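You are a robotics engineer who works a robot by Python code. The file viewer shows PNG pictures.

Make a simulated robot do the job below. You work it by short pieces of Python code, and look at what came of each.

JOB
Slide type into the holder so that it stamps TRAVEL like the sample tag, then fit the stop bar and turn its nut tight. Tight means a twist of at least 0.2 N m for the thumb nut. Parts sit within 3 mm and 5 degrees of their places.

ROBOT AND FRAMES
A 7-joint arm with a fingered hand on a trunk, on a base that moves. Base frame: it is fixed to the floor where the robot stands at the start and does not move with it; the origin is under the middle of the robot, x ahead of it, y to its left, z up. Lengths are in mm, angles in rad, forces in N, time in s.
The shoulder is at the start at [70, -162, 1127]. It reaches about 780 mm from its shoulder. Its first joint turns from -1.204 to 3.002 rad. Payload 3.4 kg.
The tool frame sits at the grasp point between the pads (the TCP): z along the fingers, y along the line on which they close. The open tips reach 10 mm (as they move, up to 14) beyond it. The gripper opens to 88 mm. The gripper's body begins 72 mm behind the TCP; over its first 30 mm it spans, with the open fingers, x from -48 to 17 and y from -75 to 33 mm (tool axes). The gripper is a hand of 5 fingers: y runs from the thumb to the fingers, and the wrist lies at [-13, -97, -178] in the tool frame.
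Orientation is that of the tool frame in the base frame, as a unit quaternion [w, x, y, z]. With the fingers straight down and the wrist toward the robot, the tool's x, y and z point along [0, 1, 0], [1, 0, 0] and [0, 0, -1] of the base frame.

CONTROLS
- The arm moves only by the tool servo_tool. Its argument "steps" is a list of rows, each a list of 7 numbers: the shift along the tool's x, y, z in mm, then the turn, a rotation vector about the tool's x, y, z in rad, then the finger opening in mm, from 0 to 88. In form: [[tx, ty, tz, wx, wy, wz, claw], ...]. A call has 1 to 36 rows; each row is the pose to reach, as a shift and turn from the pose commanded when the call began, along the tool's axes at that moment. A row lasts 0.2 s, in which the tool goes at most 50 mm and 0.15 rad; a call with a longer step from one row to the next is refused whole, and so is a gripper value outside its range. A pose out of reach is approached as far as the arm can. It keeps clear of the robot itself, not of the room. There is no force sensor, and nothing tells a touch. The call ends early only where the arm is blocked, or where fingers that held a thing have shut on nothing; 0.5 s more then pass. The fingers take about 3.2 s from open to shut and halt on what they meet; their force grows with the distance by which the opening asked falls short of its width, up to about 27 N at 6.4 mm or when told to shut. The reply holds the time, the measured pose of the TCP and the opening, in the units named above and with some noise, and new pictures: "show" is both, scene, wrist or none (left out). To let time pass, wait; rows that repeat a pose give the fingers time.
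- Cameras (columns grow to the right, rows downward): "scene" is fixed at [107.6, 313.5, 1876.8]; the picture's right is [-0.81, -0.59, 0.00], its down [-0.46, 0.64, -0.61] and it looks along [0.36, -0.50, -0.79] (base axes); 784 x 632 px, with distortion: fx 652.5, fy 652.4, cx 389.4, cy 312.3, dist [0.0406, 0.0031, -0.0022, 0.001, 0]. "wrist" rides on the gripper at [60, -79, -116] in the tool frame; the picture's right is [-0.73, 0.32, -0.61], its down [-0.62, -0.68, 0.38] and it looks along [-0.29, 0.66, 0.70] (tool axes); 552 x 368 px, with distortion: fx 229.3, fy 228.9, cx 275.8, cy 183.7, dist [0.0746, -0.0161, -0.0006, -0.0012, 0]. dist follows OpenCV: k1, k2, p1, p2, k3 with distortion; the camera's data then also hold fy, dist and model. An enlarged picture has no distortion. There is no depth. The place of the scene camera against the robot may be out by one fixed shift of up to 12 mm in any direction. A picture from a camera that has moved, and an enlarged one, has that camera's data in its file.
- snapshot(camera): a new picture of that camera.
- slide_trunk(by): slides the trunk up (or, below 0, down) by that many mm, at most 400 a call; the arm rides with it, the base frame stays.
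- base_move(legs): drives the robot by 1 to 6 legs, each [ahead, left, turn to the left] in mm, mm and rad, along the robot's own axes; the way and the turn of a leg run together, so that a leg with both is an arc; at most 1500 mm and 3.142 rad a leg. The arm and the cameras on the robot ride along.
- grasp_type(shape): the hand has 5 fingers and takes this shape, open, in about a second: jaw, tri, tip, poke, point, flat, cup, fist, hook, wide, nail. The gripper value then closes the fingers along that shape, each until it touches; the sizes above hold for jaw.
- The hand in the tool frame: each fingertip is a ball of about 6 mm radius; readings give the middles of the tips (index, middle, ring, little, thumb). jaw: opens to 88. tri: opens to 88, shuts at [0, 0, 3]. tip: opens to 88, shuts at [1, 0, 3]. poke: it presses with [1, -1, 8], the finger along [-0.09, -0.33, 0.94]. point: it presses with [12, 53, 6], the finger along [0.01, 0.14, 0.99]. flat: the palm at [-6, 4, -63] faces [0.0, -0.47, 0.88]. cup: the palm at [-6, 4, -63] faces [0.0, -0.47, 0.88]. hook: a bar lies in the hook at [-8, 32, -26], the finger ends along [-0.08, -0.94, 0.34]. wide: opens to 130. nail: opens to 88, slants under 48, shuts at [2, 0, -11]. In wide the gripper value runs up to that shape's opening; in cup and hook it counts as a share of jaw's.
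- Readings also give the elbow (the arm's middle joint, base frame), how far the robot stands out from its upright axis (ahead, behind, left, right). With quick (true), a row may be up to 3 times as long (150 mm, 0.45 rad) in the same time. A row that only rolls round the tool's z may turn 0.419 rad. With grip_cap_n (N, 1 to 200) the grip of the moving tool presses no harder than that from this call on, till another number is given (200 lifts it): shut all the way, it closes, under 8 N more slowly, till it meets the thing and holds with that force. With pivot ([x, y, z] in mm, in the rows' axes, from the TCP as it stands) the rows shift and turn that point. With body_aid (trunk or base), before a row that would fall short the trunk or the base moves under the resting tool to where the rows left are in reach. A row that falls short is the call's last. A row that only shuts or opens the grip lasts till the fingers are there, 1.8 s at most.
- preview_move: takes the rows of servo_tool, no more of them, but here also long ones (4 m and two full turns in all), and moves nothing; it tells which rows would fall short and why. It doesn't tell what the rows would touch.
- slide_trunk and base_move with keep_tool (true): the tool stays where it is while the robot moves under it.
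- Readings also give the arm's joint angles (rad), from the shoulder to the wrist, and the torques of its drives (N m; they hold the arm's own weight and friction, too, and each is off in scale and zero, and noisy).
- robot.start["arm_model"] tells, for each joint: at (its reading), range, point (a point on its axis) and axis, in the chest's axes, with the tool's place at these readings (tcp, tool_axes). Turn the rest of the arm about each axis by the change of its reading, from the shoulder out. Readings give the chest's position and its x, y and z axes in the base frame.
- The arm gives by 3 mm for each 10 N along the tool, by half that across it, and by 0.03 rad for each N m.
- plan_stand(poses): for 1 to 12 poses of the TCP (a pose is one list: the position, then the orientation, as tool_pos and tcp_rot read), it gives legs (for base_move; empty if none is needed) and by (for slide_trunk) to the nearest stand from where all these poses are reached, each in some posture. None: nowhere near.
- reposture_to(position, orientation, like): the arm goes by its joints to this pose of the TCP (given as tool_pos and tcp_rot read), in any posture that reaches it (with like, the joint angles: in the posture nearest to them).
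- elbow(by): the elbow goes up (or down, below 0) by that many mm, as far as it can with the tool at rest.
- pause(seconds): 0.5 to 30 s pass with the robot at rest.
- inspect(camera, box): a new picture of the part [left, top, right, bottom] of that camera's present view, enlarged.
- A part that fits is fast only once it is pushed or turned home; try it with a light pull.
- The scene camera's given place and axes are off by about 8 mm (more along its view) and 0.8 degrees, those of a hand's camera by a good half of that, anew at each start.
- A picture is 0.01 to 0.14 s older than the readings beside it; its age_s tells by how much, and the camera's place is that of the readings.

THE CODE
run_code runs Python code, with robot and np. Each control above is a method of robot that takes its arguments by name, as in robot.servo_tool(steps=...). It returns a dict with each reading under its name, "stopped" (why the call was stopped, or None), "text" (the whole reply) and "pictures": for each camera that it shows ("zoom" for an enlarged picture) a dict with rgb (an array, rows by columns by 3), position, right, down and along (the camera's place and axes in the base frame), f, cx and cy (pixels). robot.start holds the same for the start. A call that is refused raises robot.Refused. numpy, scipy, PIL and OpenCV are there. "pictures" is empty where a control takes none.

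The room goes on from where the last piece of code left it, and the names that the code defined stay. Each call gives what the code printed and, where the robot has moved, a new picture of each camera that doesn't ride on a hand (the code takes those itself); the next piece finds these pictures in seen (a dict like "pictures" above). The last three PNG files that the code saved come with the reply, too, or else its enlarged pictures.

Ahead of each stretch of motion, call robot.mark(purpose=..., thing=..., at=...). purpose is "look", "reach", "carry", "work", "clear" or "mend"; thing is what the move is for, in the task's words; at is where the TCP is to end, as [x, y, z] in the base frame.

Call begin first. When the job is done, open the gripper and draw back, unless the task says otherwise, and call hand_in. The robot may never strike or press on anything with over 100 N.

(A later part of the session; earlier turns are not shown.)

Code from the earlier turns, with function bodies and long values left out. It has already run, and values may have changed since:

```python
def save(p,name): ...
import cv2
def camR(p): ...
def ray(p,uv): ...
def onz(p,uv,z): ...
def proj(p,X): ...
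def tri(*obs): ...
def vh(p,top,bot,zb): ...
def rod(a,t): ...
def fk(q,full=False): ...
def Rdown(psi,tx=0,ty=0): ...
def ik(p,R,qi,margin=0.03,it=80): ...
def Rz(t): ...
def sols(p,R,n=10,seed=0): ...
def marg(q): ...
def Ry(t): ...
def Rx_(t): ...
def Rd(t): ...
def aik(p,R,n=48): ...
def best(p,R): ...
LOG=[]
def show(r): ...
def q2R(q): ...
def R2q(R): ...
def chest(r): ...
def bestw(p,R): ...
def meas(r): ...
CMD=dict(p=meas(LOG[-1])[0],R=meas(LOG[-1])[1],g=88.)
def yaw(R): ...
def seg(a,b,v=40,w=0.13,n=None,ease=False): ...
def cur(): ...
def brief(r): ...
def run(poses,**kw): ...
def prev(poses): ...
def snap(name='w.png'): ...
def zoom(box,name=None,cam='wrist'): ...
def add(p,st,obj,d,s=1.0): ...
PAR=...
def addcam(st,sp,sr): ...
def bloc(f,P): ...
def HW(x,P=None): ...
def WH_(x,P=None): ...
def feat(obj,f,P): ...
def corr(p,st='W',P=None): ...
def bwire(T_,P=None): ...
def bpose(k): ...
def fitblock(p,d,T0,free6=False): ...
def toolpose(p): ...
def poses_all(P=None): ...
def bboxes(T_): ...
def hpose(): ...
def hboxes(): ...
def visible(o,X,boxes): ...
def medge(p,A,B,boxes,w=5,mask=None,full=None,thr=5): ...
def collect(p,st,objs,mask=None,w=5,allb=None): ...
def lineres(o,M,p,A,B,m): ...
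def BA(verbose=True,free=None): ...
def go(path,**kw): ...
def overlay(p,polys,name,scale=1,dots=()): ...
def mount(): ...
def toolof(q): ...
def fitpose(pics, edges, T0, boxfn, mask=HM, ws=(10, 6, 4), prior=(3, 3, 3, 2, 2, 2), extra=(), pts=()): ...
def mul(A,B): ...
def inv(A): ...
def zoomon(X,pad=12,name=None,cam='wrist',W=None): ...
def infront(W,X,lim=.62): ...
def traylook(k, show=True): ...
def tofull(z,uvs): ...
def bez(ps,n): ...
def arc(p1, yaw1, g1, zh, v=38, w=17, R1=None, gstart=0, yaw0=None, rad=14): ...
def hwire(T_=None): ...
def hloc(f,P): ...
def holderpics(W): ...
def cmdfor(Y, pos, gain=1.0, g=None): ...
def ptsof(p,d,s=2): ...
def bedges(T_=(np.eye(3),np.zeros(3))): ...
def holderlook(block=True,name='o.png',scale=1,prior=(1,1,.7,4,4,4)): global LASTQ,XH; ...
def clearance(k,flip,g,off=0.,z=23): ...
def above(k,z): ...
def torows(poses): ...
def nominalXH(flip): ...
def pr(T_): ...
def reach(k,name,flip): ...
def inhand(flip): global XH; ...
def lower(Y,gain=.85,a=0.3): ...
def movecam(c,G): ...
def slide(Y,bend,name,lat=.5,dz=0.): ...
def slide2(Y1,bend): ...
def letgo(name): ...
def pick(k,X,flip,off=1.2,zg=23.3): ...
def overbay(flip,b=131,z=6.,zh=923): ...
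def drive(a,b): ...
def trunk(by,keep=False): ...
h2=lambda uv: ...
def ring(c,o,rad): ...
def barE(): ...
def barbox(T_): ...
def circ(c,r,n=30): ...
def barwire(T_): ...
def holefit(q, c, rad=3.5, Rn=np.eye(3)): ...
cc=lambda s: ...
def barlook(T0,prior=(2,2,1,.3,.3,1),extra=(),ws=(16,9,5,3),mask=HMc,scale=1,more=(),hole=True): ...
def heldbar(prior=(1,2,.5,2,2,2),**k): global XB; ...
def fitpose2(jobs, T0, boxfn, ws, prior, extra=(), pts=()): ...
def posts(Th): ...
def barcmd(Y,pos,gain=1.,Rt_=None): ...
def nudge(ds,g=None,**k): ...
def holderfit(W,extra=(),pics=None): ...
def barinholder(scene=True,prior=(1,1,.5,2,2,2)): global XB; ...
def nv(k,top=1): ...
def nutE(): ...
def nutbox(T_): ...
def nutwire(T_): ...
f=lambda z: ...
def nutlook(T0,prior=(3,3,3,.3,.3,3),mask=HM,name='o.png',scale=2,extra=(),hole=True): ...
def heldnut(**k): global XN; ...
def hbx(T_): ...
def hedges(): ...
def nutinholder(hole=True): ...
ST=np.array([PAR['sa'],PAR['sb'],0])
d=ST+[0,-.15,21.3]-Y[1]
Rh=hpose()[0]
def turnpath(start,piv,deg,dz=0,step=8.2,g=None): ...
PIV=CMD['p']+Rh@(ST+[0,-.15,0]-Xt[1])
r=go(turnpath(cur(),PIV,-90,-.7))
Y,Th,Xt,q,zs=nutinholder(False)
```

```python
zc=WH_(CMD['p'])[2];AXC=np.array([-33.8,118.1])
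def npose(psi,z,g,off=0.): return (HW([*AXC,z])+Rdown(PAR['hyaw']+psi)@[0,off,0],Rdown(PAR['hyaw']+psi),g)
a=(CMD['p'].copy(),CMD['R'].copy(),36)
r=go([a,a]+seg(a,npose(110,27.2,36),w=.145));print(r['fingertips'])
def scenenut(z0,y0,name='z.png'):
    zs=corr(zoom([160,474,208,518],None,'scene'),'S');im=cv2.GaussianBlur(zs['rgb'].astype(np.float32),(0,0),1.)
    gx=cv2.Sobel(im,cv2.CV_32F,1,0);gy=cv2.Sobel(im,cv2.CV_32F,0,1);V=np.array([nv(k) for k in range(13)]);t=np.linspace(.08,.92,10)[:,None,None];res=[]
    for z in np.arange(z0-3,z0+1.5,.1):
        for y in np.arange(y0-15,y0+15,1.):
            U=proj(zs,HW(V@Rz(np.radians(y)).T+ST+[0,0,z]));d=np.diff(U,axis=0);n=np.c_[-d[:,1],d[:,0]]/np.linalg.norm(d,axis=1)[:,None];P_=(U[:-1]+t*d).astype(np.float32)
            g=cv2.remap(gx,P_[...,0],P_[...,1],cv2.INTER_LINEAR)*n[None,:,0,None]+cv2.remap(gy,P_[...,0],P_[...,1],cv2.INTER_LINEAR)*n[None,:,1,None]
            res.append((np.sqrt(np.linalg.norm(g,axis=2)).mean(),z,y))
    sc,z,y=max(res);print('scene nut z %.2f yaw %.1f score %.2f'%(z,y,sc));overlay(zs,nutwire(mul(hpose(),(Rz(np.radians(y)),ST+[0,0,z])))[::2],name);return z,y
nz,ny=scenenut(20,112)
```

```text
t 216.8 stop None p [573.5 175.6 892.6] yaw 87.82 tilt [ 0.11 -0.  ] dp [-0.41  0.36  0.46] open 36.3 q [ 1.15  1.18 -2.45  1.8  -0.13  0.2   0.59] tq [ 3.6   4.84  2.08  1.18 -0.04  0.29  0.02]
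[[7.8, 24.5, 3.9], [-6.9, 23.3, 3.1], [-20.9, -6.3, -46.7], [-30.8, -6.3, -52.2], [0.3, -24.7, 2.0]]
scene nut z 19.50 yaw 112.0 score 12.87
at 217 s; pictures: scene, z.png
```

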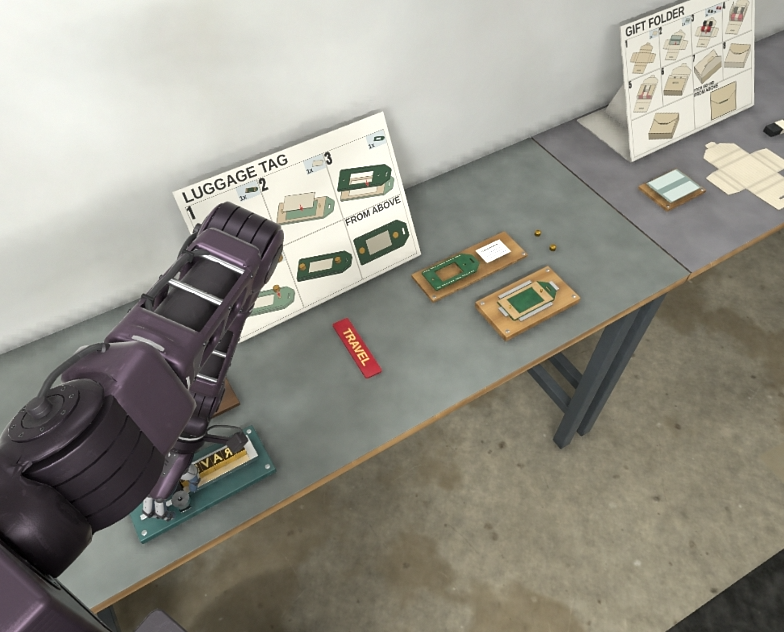

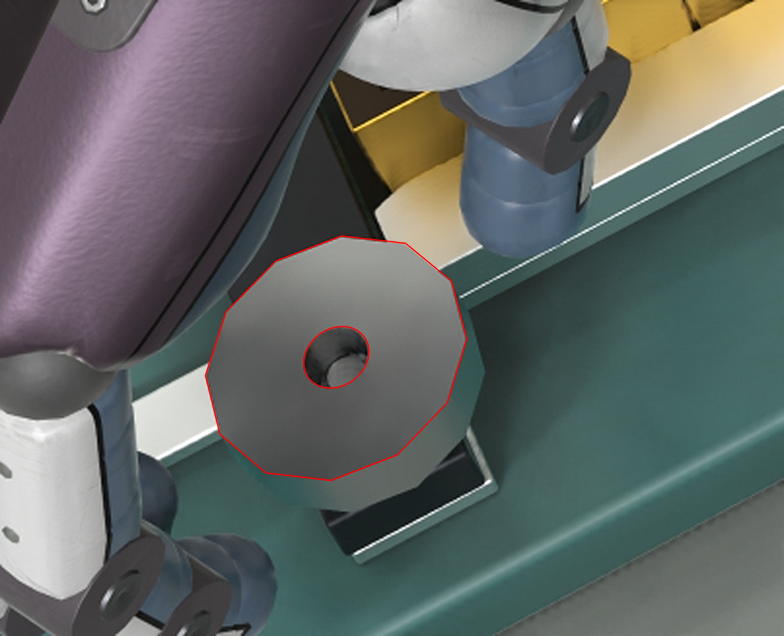

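```python
def rollrows(a,b,z,g,step):
    n=int(np.ceil(abs(a-b)/step-1e-6));return [npose(s,z,g) for s in np.linspace(a,b,n+1)[1:]]
def cycle(z,hi=117,lo=12,nexthi=None,dz=0):
    return [npose(hi,z,31),npose(hi,z,0)]+rollrows(hi,lo,z,0,15)+[npose(lo,z,36)]+rollrows(lo,nexthi or hi,z,36,21)
r=go([npose(117,27.1,36)]+cycle(27.0));print(r['fingertips'])
nz,ny=scenenut(19.3,ny-105+90)
```

```text
t 223.0 stop None p [573.2 175.1 892.3] yaw 94.70 tilt [-0.12  0.11] dp [-0.71 -0.14  0.36] open 35.4 q [ 1.08  1.2  -2.32  1.78 -0.61  0.3   0.95] tq [4.   5.74 2.18 1.46 0.04 0.21 0.07]
[[7.0, 24.1, 4.5], [-6.9, 23.3, 3.1], [-21.1, -5.9, -45.8], [-29.8, -6.5, -51.6], [-0.1, -24.5, 2.3]]
scene nut z 19.20 yaw 105.0 score 13.18
at 223 s; pictures: scene, z.png
```

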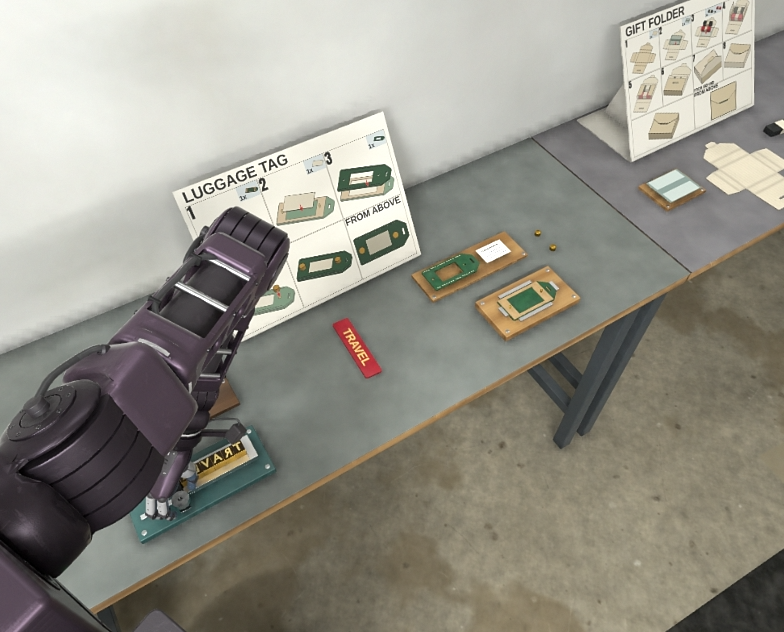

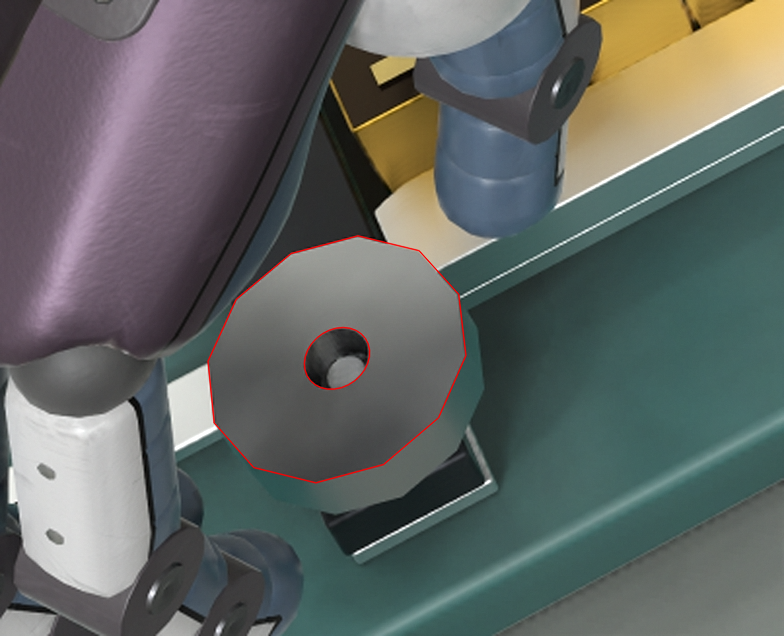

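```python
RD=10.
def dial(th,z): 
    R=Rdown(PAR['hyaw']+117);t=np.radians(th)
    return (HW([AXC[0]+RD*np.cos(t),AXC[1]+RD*np.sin(t),z])-R@[TIPO[0],TIPO[1],0],R,CMD['g'])
TIPO=np.array([1.5,1.,2.4])
r=go([npose(117,35,36),dial(90,46)])
r=robot.grasp_type(shape='poke');LOG.append(r);print(r['fingertips'],r['opening']);brief(r)
W=snap();nz,ny=scenenut(19.2,ny);q=corr(zoom([190,180,320,290]));overlay(q,[],'o.png',2)
```

```text
t 223.9 stop None p [579.8 182.9 911.7] yaw 94.59 tilt [-0.12  0.11] dp [ 0.5  -0.71  0.76] open 35.4 q [ 1.15  1.22 -2.34  1.84 -0.77  0.29  1.14] tq [ 3.9   5.08  2.5   1.46  0.23  0.28 -0.02]
[[0.8, 5.0, 3.9], [-7.6, -2.0, -34.9], [-21.3, -6.0, -40.7], [-32.2, -7.0, -46.5], [9.1, 1.4, -32.7]] 0.0
t 225.5 stop None p [579.6 182.7 911.6] yaw 94.59 tilt [-0.12  0.22] dp [ 0.3  -0.91  0.66] open 0.0 q [ 1.15  1.22 -2.34  1.84 -0.77  0.3   1.14] tq [4.17 4.97 2.35 1.41 0.08 0.13 0.03]
scene nut z 19.30 yaw 104.0 score 7.80
at 225 s; pictures: scene, w.png, z.png, o.png
```

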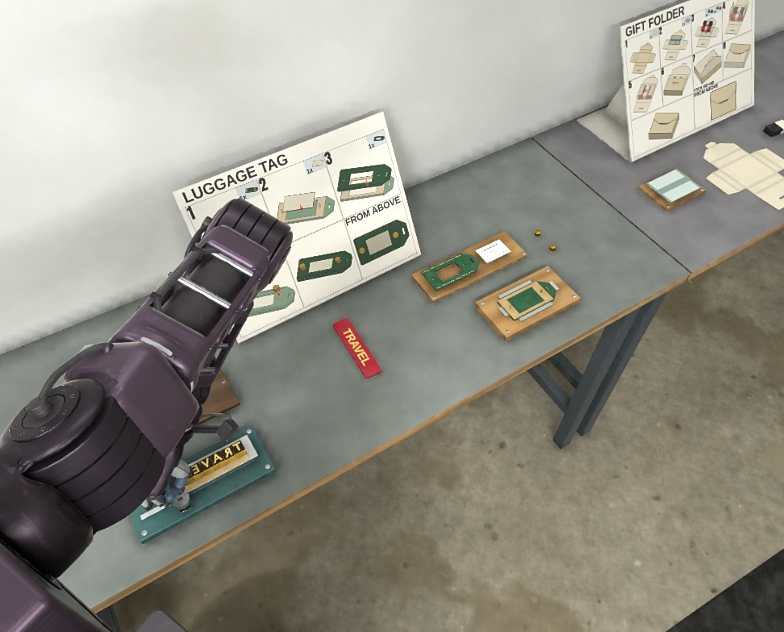

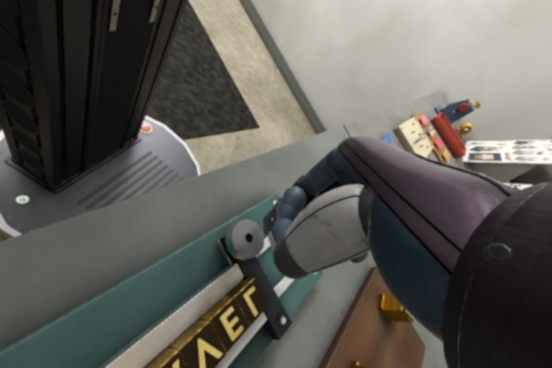

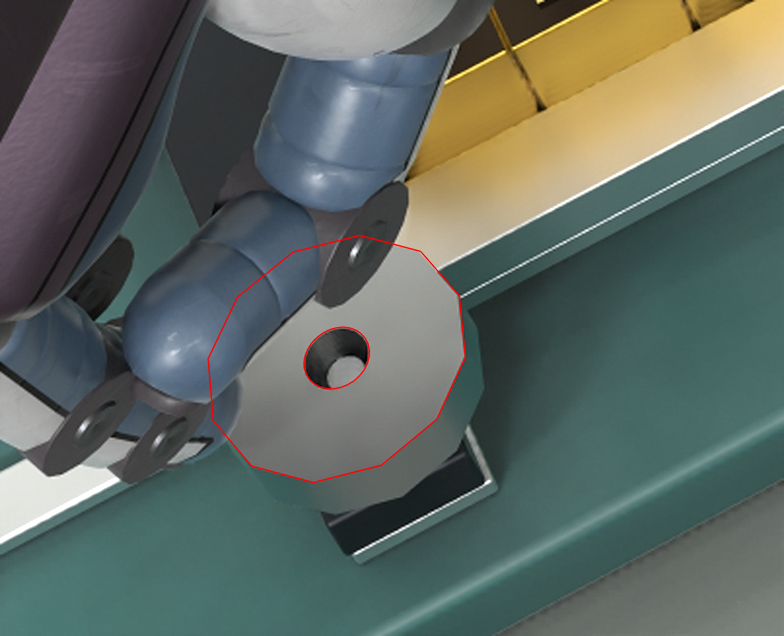

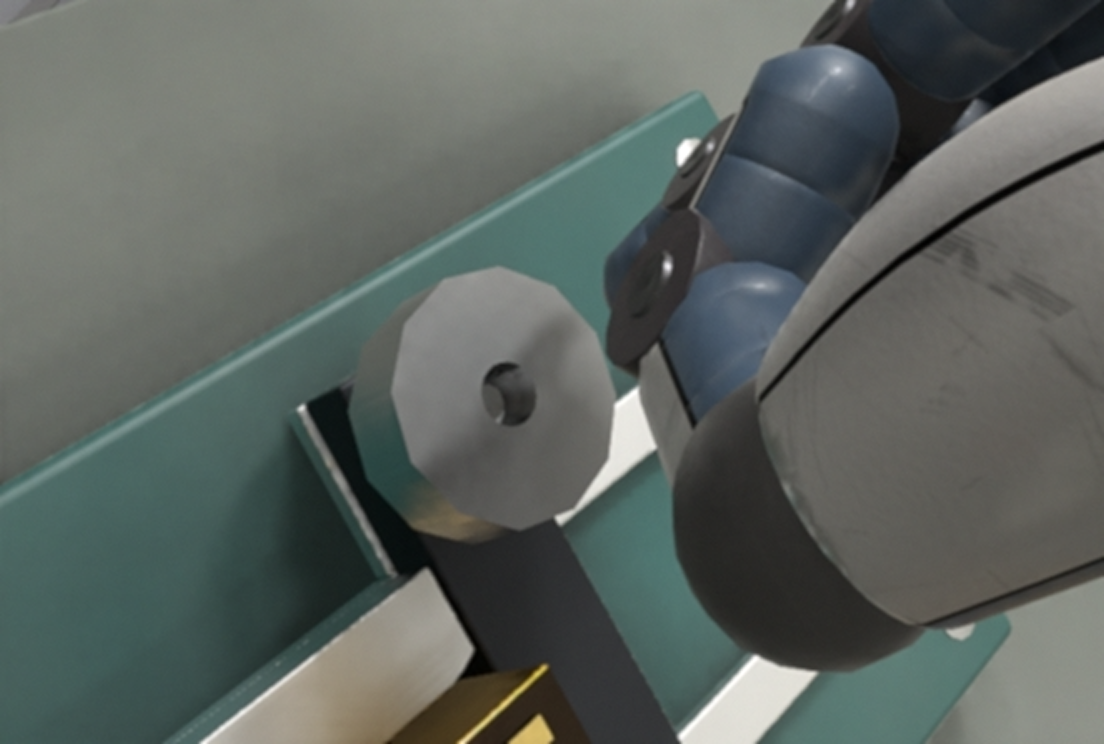

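```python
CMD['g']=0;TIPO=np.array([.9,4.2,3.9])
tq0=np.array(LOG[-1]['joint torques'])
r=go([dial(80,41),dial(80,37.5),dial(80,35.5)]);print(r['fingertips'])
def force(r,tq0):
    c,C=chest(r);pp,RR,ps,axs=fk(np.array(r['joint angles']),True);J=np.cross(axs,pp-ps)/1000
    w=np.array([1,1,1,1.3,4,4,6]);return -C@np.linalg.lstsq(J*w[:,None],(np.array(r['joint torques'])-tq0)*w,rcond=None)[0]
print('force on hand',force(r,tq0))
p,R=meas(r);print('tip',WH_(p+R@np.array(r['fingertips'][0]))-ST)
nz,ny=scenenut(19.2,ny);q=corr(zoom([190,180,320,290]));overlay(q,[],'o.png',1)
```

```text
t 226.4 stop None p [582.  180.1 900.7] yaw 94.59 tilt [-0.12  0.22] dp [1.5  0.53 0.26] open 0.0 q [ 1.05  1.21 -2.23  1.79 -0.78  0.33  1.13] tq [4.33 5.28 2.19 1.19 0.05 0.   0.05]
[[1.7, -2.4, 2.1], [-7.7, -3.2, -39.0], [-20.6, -5.6, -46.2], [-31.5, -7.1, -52.1], [5.3, -2.4, -33.8]]
force on hand [-0.26  0.67  0.09]
tip [ 5.39  4.28 33.65]
scene nut z 19.20 yaw 105.0 score 9.96
at 226 s; pictures: scene, z.png, o.png
```

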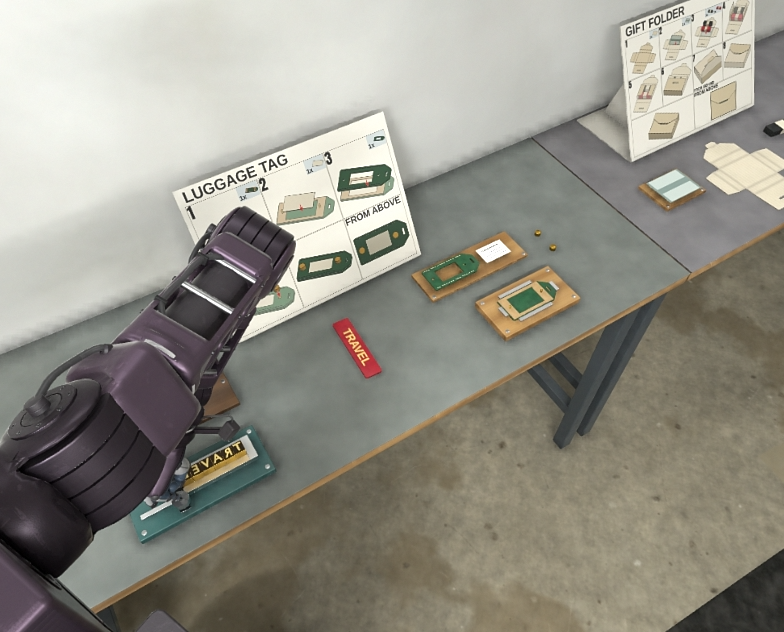

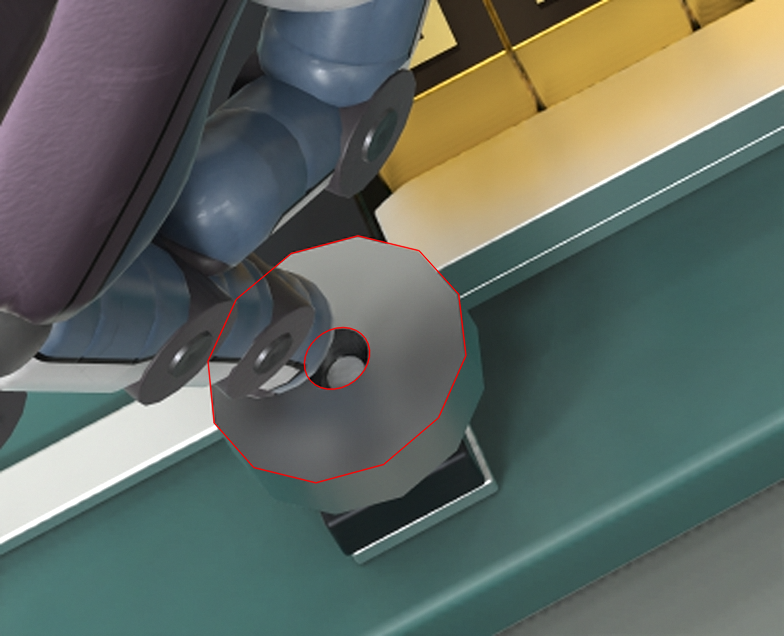

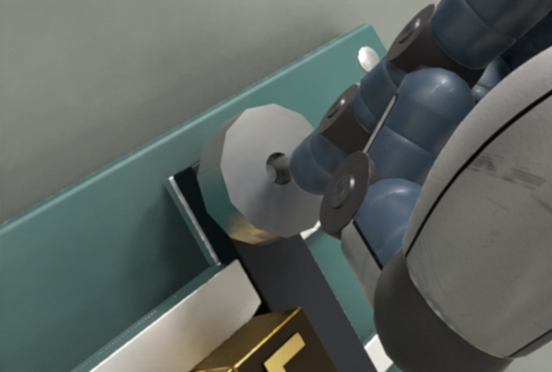

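```python
TIPO=np.array([1.7,-2.2,2.1]);tq0=np.array(r['joint torques'])
r=go([dial(80,36.3),dial(80,33.3)]);print(r['fingertips'],'force',force(r,tq0))
def tip(r):
    p,R=meas(r);t=WH_(p+R@np.array(r['fingertips'][0]))-ST;print('tip r %.1f th %.0f z %.1f'%(np.hypot(*t[:2]),np.degrees(np.arctan2(t[1],t[0])),t[2]),r['fingertips'][0],'force',force(r,tq0));return t
tip(r);nz,ny=scenenut(19.2,ny,'z1.png')
r=go([dial(t,33.3) for t in(58,35,12,-10)]);tip(r)
nz,ny=scenenut(19.0,ny);q=corr(zoom([190,180,320,290]));overlay(q,[],'o.png',1)
```

```text
t 227.2 stop None p [580.9 186.5 899.1] yaw 94.59 tilt [-0.12  0.22] dp [0.12 0.49 0.86] open 0.0 q [ 1.06  1.2  -2.25  1.81 -0.79  0.3   1.15] tq [ 3.75  5.81  2.04  0.72 -0.03  0.06  0.01]
[[3.1, -4.0, 1.5], [-7.7, -3.2, -39.0], [-20.6, -5.6, -46.2], [-31.5, -7.1, -52.1], [5.3, -2.4, -33.8]] force [0.58 1.2  0.39]
tip r 7.8 th 80 z 32.6 [3.1, -4.0, 1.5] force [0.58 1.2  0.39]
scene nut z 19.20 yaw 105.0 score 10.45
t 228.6 stop None p [584.3 174.  901.7] yaw 94.47 tilt [-0.01  0.34] dp [0.43 1.79 3.46] open 0.0 q [ 1.03  1.23 -2.2   1.77 -0.75  0.36  1.1 ] tq [ 2.24  6.92  0.79 -1.08 -0.53 -0.38 -0.09]
tip r 9.9 th 45 z 32.7 [0.8, 5.5, 4.1] force [1.09 4.12 6.67]
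scene nut z 19.10 yaw 117.0 score 10.38
at 229 s; pictures: scene, z1.png, z.png, o.png
```

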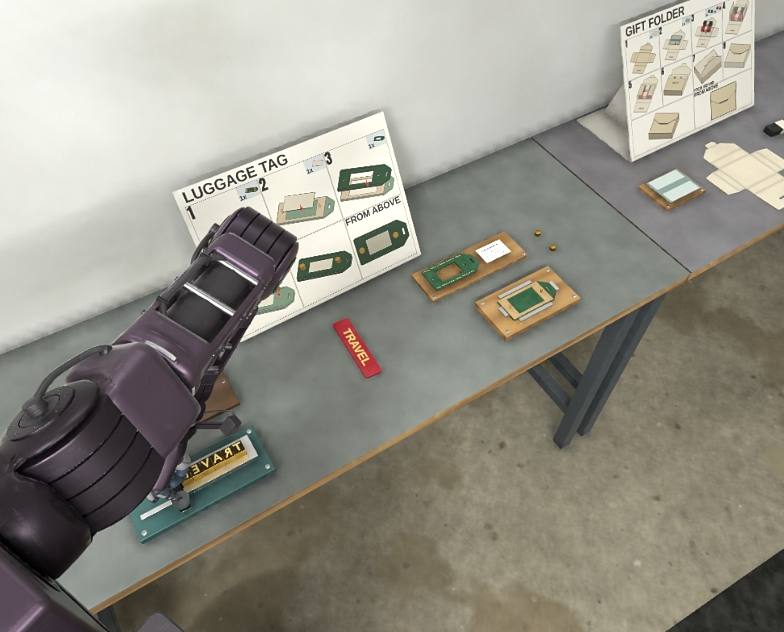

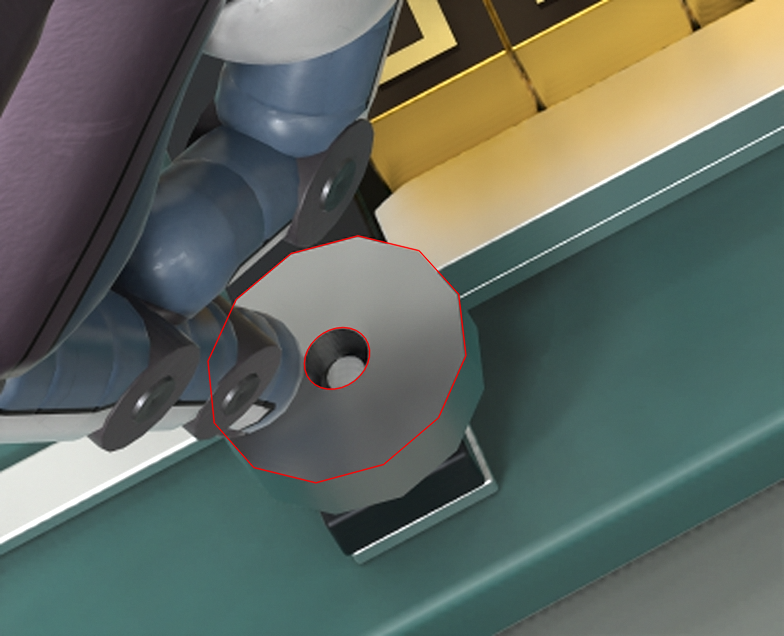

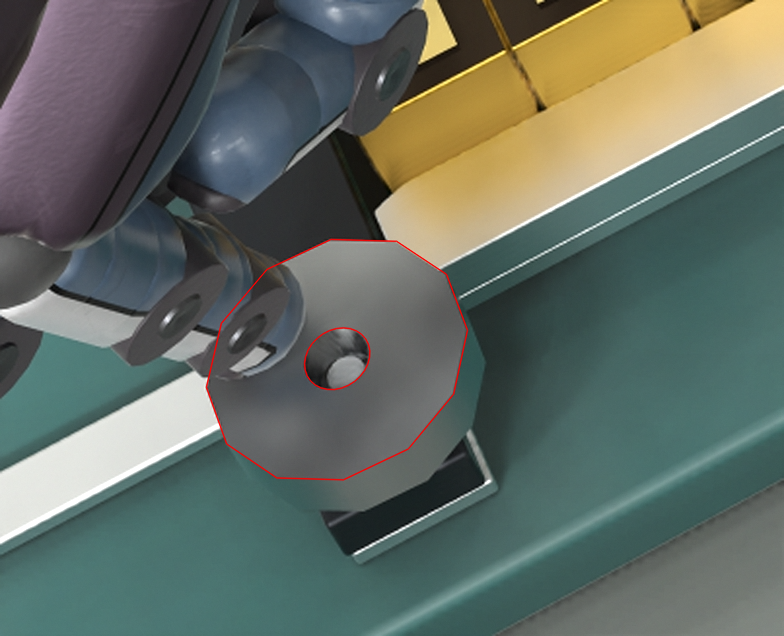

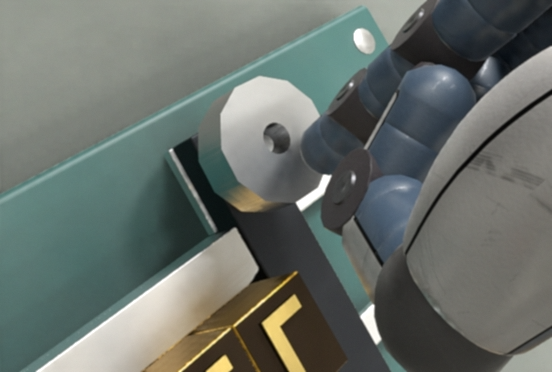

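```python
import inspect as _i
z=nz+7.6
robot.mark(purpose='reach',thing='thumb nut',at=[float(v) for v in npose(117,z,36)[0]])
a=dial(-10,40);b=npose(117,47,0)
r=go([a,b])
r=robot.grasp_type(shape='tri');CMD['g']=88
print(r['fingertips'])
r=go([npose(117,47,36)]);print(r['fingertips'],r['stopped'])
print(r['text'][:1500])
```

```text
t 229.4 stop None p [574.5 174.4 912.9] yaw 94.47 tilt [-0.    0.11] dp [ 0.59 -0.84  0.96] open 0.0 q [ 1.09  1.26 -2.26  1.84 -0.83  0.33  1.17] tq [3.66 5.   2.54 1.05 0.18 0.26 0.04]
[[6.0, 47.9, 2.9], [-7.8, 46.5, 4.2], [-20.6, -5.6, -46.2], [-31.5, -7.1, -52.1], [0.6, -45.8, 2.3]]
t 232.4 stop None p [575.  174.3 912.6] yaw 94.47 tilt [-0.12  0.11] dp [ 1.09 -0.94  0.66] open 36.2 q [ 1.09  1.26 -2.26  1.84 -0.83  0.34  1.17] tq [3.54 5.15 2.54 1.33 0.17 0.2  0.02]
[[6.7, 23.8, 2.8], [-6.9, 24.0, 2.9], [-20.6, -5.6, -46.2], [-31.1, -5.6, -51.7], [0.4, -25.0, 2.6]] None
time: 232.4
tool_pos: [575.0, 174.3, 912.6]
tcp_rot: [-0.001, -0.039, 0.999, 0.001]
opening: 36.2
shape: tri
fingertips: [[6.7, 23.8, 2.8], [-6.9, 24.0, 2.9], [-20.6, -5.6, -46.2], [-31.1, -5.6, -51.7], [0.4, -25.0, 2.6]]
joint angles: [1.089, 1.264, -2.26, 1.843, -0.829, 0.335, 1.166]
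joint torques: [3.54, 5.15, 2.54, 1.33, 0.17, 0.2, 0.02]
elbow: [512.8, -16.6, 1318.3]
joints allow a turn about the tool's z of: [0.524, -2.793]
trunk travel left (down, up): [-876.0, 64.0]
robot x, y, heading: [343.4, 432.3, 0.008]
stands out: [297.0, 261.0, 261.0, 526.0]
chest position: [347.7, 421.4, 1391.2]
chest axes: [[0.9999, 0.0109, -0.0036], [-0.0109, 0.9999, 0.0057], [0.0037, -0.0057, 1.0]]
at 232 s; pictures: scene
```

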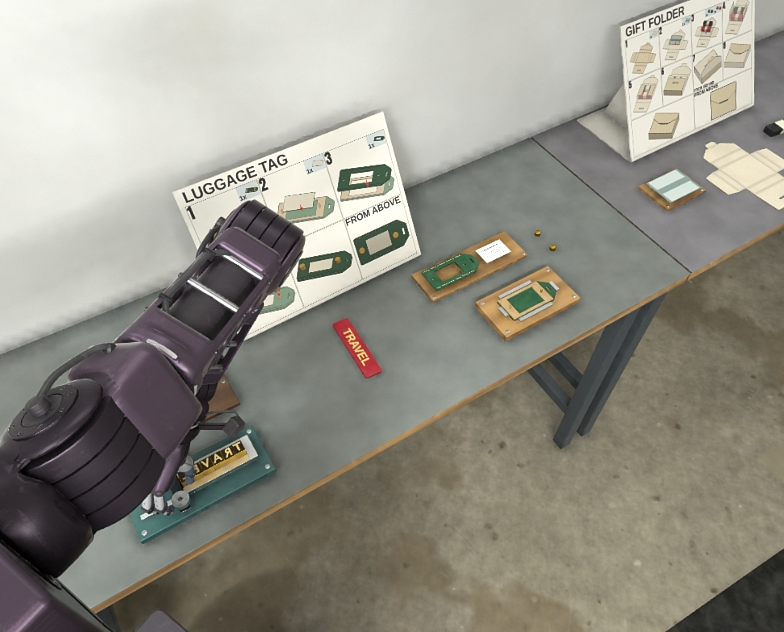

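```python
nz,ny=scenenut(nz,ny)
z=nz+7.5
robot.mark(purpose='work',thing='thumb nut',at=[float(v) for v in npose(117,z,36)[0]])
r=go([npose(117,37,36),npose(117,z+2,36),npose(117,z,36)]+cycle(z)+cycle(z-0.3))
print(r['fingertips'])
nz,ny=scenenut(nz,ny)
```

```text
scene nut z 19.20 yaw 117.0 score 14.65
t 244.7 stop None p [574.2 174.6 892.5] yaw 94.70 tilt [0.11 0.12] dp [ 0.29 -0.64  1.16] open 36.8 q [ 1.04  1.21 -2.26  1.77 -0.65  0.31  0.98] tq [3.45 6.23 2.43 1.07 0.23 0.32 0.05]
[[6.7, 23.8, 2.8], [-6.9, 24.0, 2.9], [-20.4, -5.6, -46.6], [-30.4, -7.5, -52.4], [-0.6, -24.7, 1.1]]
scene nut z 18.50 yaw 126.0 score 13.30
at 245 s; pictures: scene, z.png
```

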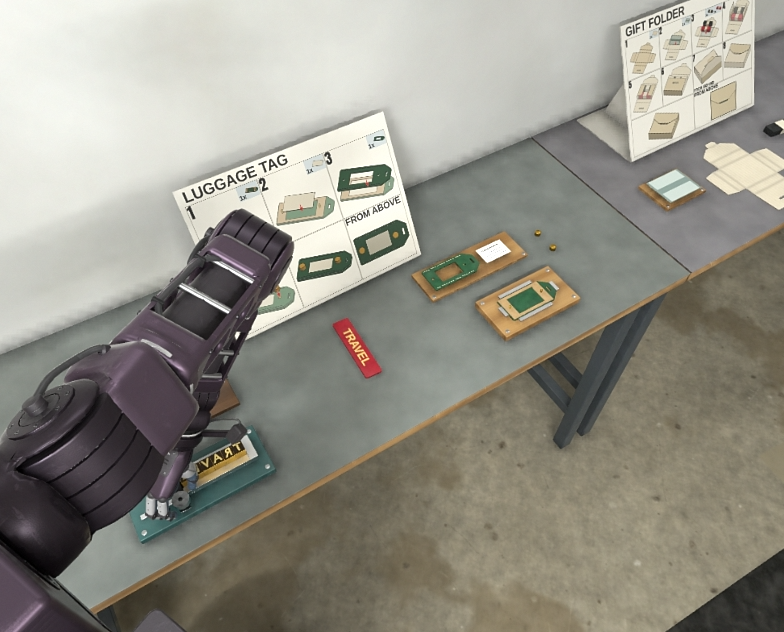

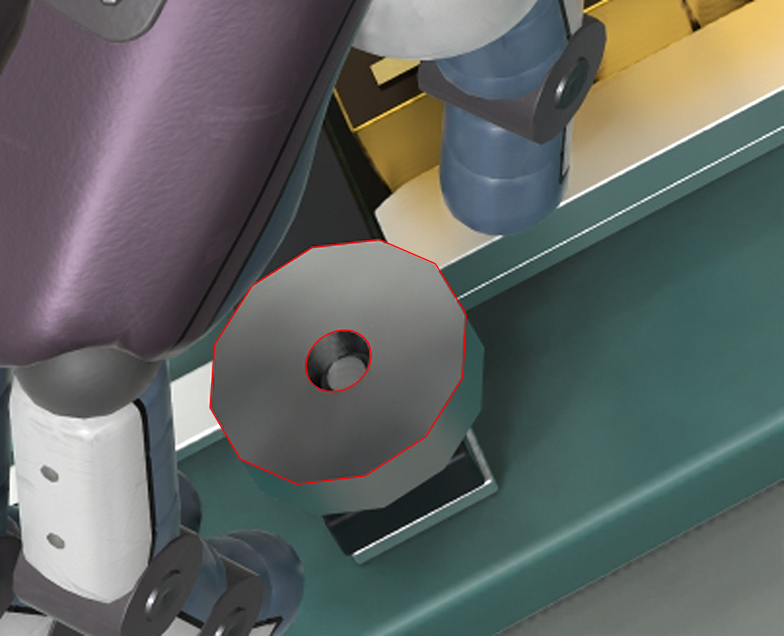

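```python
hist=[nz]
for k in range(3):
    z=nz+7.5
    r=go(cycle(z)+cycle(z-0.3))
    print(r['fingertips'])
    if r['stopped']: break
    z0=nz;nz,ny=scenenut(nz,ny);hist.append(nz)
    if not (0.3<=z0-nz<=1.1): break
print(hist)
```

```text
t 256.4 stop None p [574.3 175.  892.1] yaw 94.82 tilt [-0.22 -0.12] dp [ 0.39 -0.24  1.46] open 36.8 q [ 1.09  1.19 -2.33  1.77 -0.58  0.29  0.94] tq [3.41 4.74 2.34 1.03 0.14 0.21 0.01]
[[6.7, 23.8, 2.8], [-7.1, 23.8, 2.7], [-20.2, -5.7, -46.9], [-30.3, -7.3, -52.3], [0.1, -23.7, 2.0]]
scene nut z 18.00 yaw 126.0 score 13.45
t 267.7 stop None p [574.5 175.5 890.7] yaw 94.59 tilt [ 0.   -0.11] dp [0.59 0.26 0.56] open 36.3 q [ 1.1   1.18 -2.35  1.77 -0.56  0.28  0.92] tq [4.09 5.33 2.01 1.07 0.03 0.27 0.06]
[[7.0, 23.3, 4.1], [-6.9, 24.6, 2.9], [-21.3, -6.2, -47.3], [-31.5, -7.0, -52.7], [0.4, -25.5, 1.4]]
scene nut z 17.50 yaw 139.0 score 13.26
t 279.6 stop None p [574.5 175.1 891.2] yaw 94.70 tilt [ 0.12 -0.22] dp [ 0.59 -0.14  1.56] open 36.2 q [ 1.1   1.18 -2.35  1.77 -0.55  0.28  0.9 ] tq [4.26 4.54 1.94 1.46 0.01 0.2  0.06]
[[6.5, 24.2, 2.7], [-6.5, 24.4, 4.6], [-20.8, -5.8, -46.5], [-29.4, -6.0, -52.0], [0.4, -25.5, 1.4]]
scene nut z 16.90 yaw 150.0 score 13.68
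[np.float64(18.50000000000012), np.float64(18.000000000000114), np.float64(17.500000000000107), np.float64(16.900000000000098)]
at 280 s; pictures: scene, z.png
```

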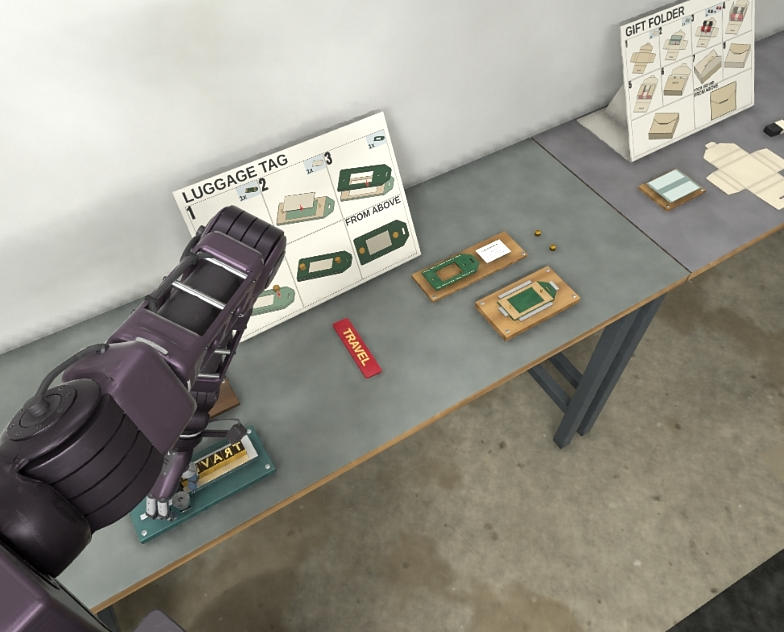

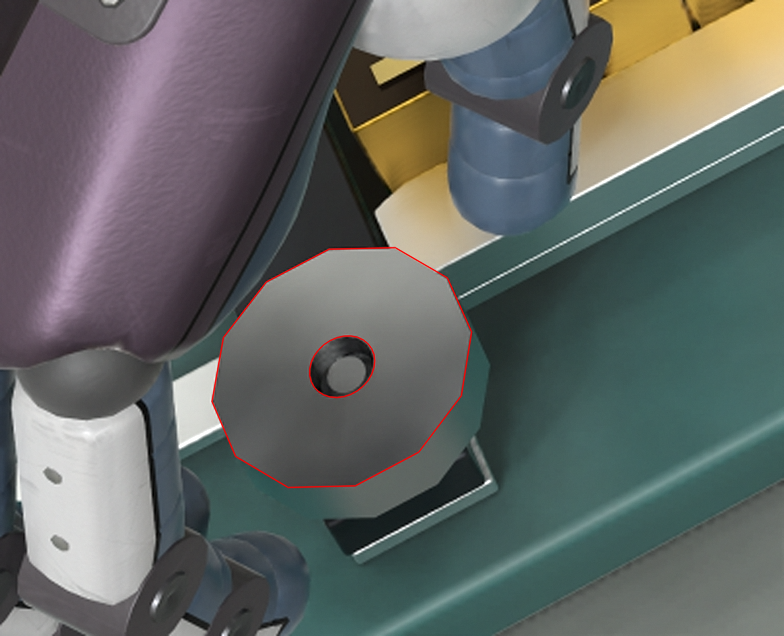

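```python
for k in range(4):
    z=nz+7.3
    r=go(cycle(z)+cycle(z-0.3))
    print(r['fingertips'])
    if r['stopped']: break
    z0=nz;nz,ny=scenenut(nz,ny);hist.append(nz)
    if not (0.3<=z0-nz<=1.1): break
print(np.round(hist,1))
```

```text
t 291.4 stop None p [573.9 175.3 889. ] yaw 94.59 tilt [-0.23  0.11] dp [-0.01  0.06  0.16] open 36.5 q [ 1.05  1.19 -2.29  1.76 -0.59  0.3   0.94] tq [4.23 4.94 1.99 1.26 0.06 0.26 0.06]
[[6.5, 24.2, 2.7], [-6.5, 24.4, 4.6], [-20.7, -6.1, -47.0], [-30.6, -6.8, -51.9], [0.4, -25.5, 1.4]]
scene nut z 16.30 yaw 155.0 score 13.35
t 302.9 stop None p [573.6 175.3 888.8] yaw 94.47 tilt [-0.23  0.11] dp [-0.31  0.06  0.56] open 36.3 q [ 1.08  1.18 -2.34  1.76 -0.52  0.29  0.87] tq [4.06 4.85 2.35 1.52 0.08 0.29 0.02]
[[7.2, 24.2, 4.9], [-7.2, 24.2, 2.5], [-20.7, -6.1, -47.0], [-30.6, -6.8, -51.9], [0.4, -25.5, 1.4]]
scene nut z 15.80 yaw 161.0 score 13.29
t 315.6 stop None p [574.5 174.7 888.8] yaw 94.47 tilt [-0.24  0.22] dp [ 0.59 -0.54  1.06] open 35.9 q [ 1.07  1.18 -2.32  1.76 -0.55  0.3   0.9 ] tq [4.1  4.84 1.94 1.56 0.03 0.23 0.08]
[[7.0, 23.8, 2.8], [-7.2, 24.2, 2.5], [-20.7, -6.1, -47.0], [-31.0, -5.7, -51.8], [0.1, -23.7, 3.0]]
scene nut z 15.60 yaw 160.0 score 12.84
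[18.5 18.  17.5 16.9 16.3 15.8 15.6]
at 316 s; pictures: scene, z.png
```

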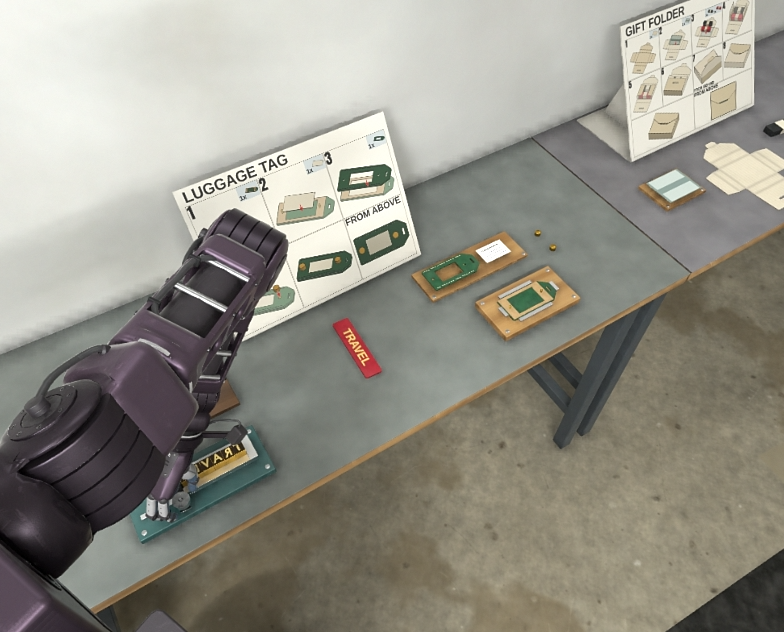

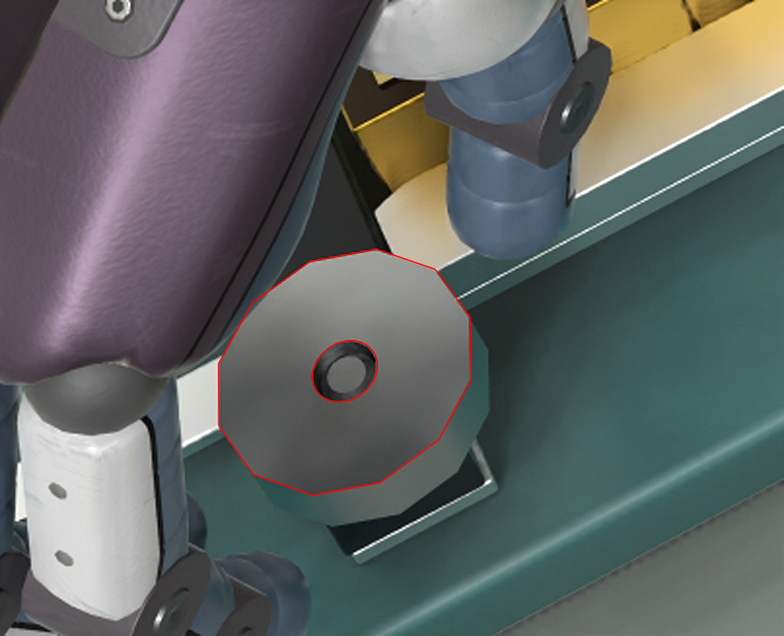

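```python
for k in range(3): scenenut(15.8,160)
s=robot.snapshot(camera='wrist')['pictures']['wrist']
from PIL import Image
Image.fromarray(s['rgb']).resize((1104,736)).save('w.png')
print(proj(s,HW([[*ST[:2],15]])))
```

```text
scene nut z 15.60 yaw 160.0 score 12.85
scene nut z 15.60 yaw 160.0 score 12.84
scene nut z 15.60 yaw 160.0 score 12.85
[[265.64 229.45]]
at 316 s; pictures: z.png, w.png
```

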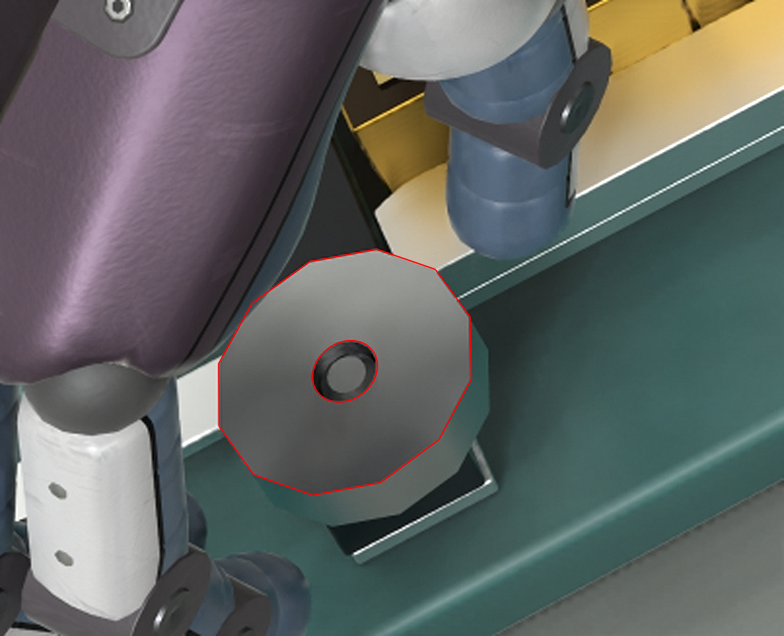

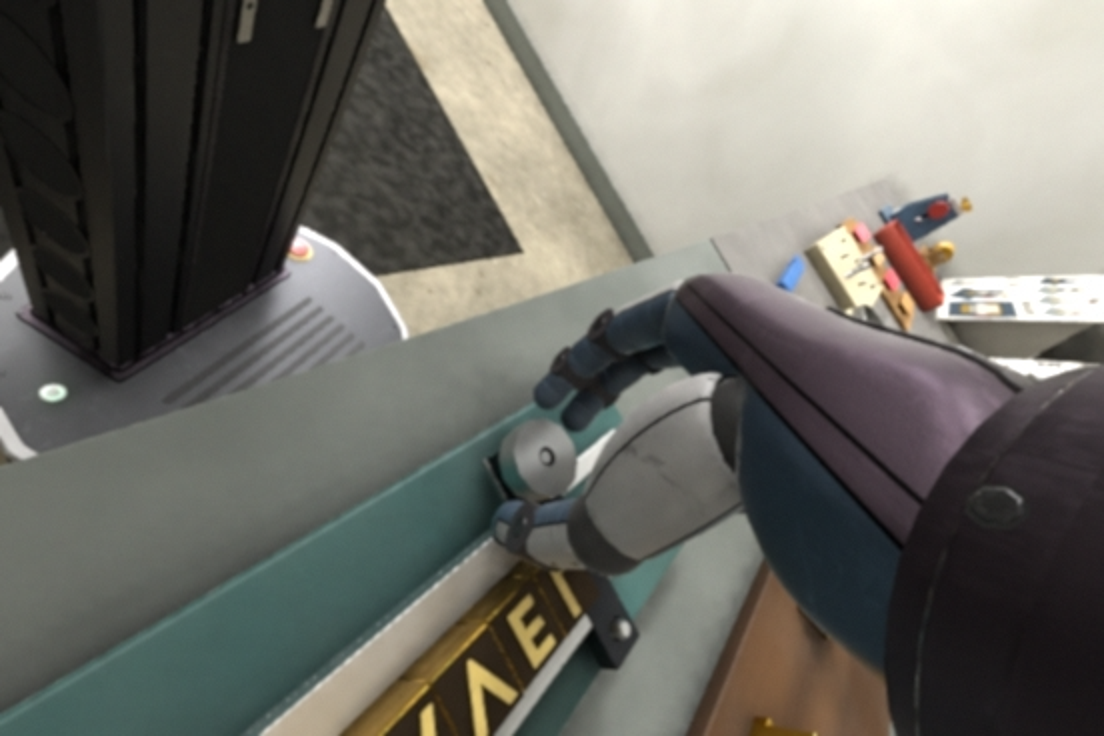

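```python
q=zoom([225,195,315,275],'w2.png')
try:
    Y,Th,Xt,q,zs=nutinholder()
except Exception as e: print(e)
q=zoom([225,195,315,275],'w2.png')
```

```text
hole [313.3  149.37] 0.67
  fit n 8 med 0.17 p90 0.37 x [ 0.08  0.06  0.18 -0.08 -1.96  9.37] sd [0.39 0.27 0.51 0.53 0.89 1.39]
nut [573.53 174.02 880.93] [106.67  -0.31   0.08] tool in nut [0.48 0.16 7.81]
  fit n 17 med 0.44 p90 1.08 x [ 0.28 -2.18  0.49  0.14 -0.16 -0.02] sd [0.13 0.31 0.39 0.23 0.22 0.09]
tool [-34.33 119.29  23.38] yaw 117.0 cmd [-33.8 118.1  22.8] nut [-33.95 119.02  15.57] [129.08  -0.3    0.29]
at 316 s; pictures: o.png, z.png, w2.png
```

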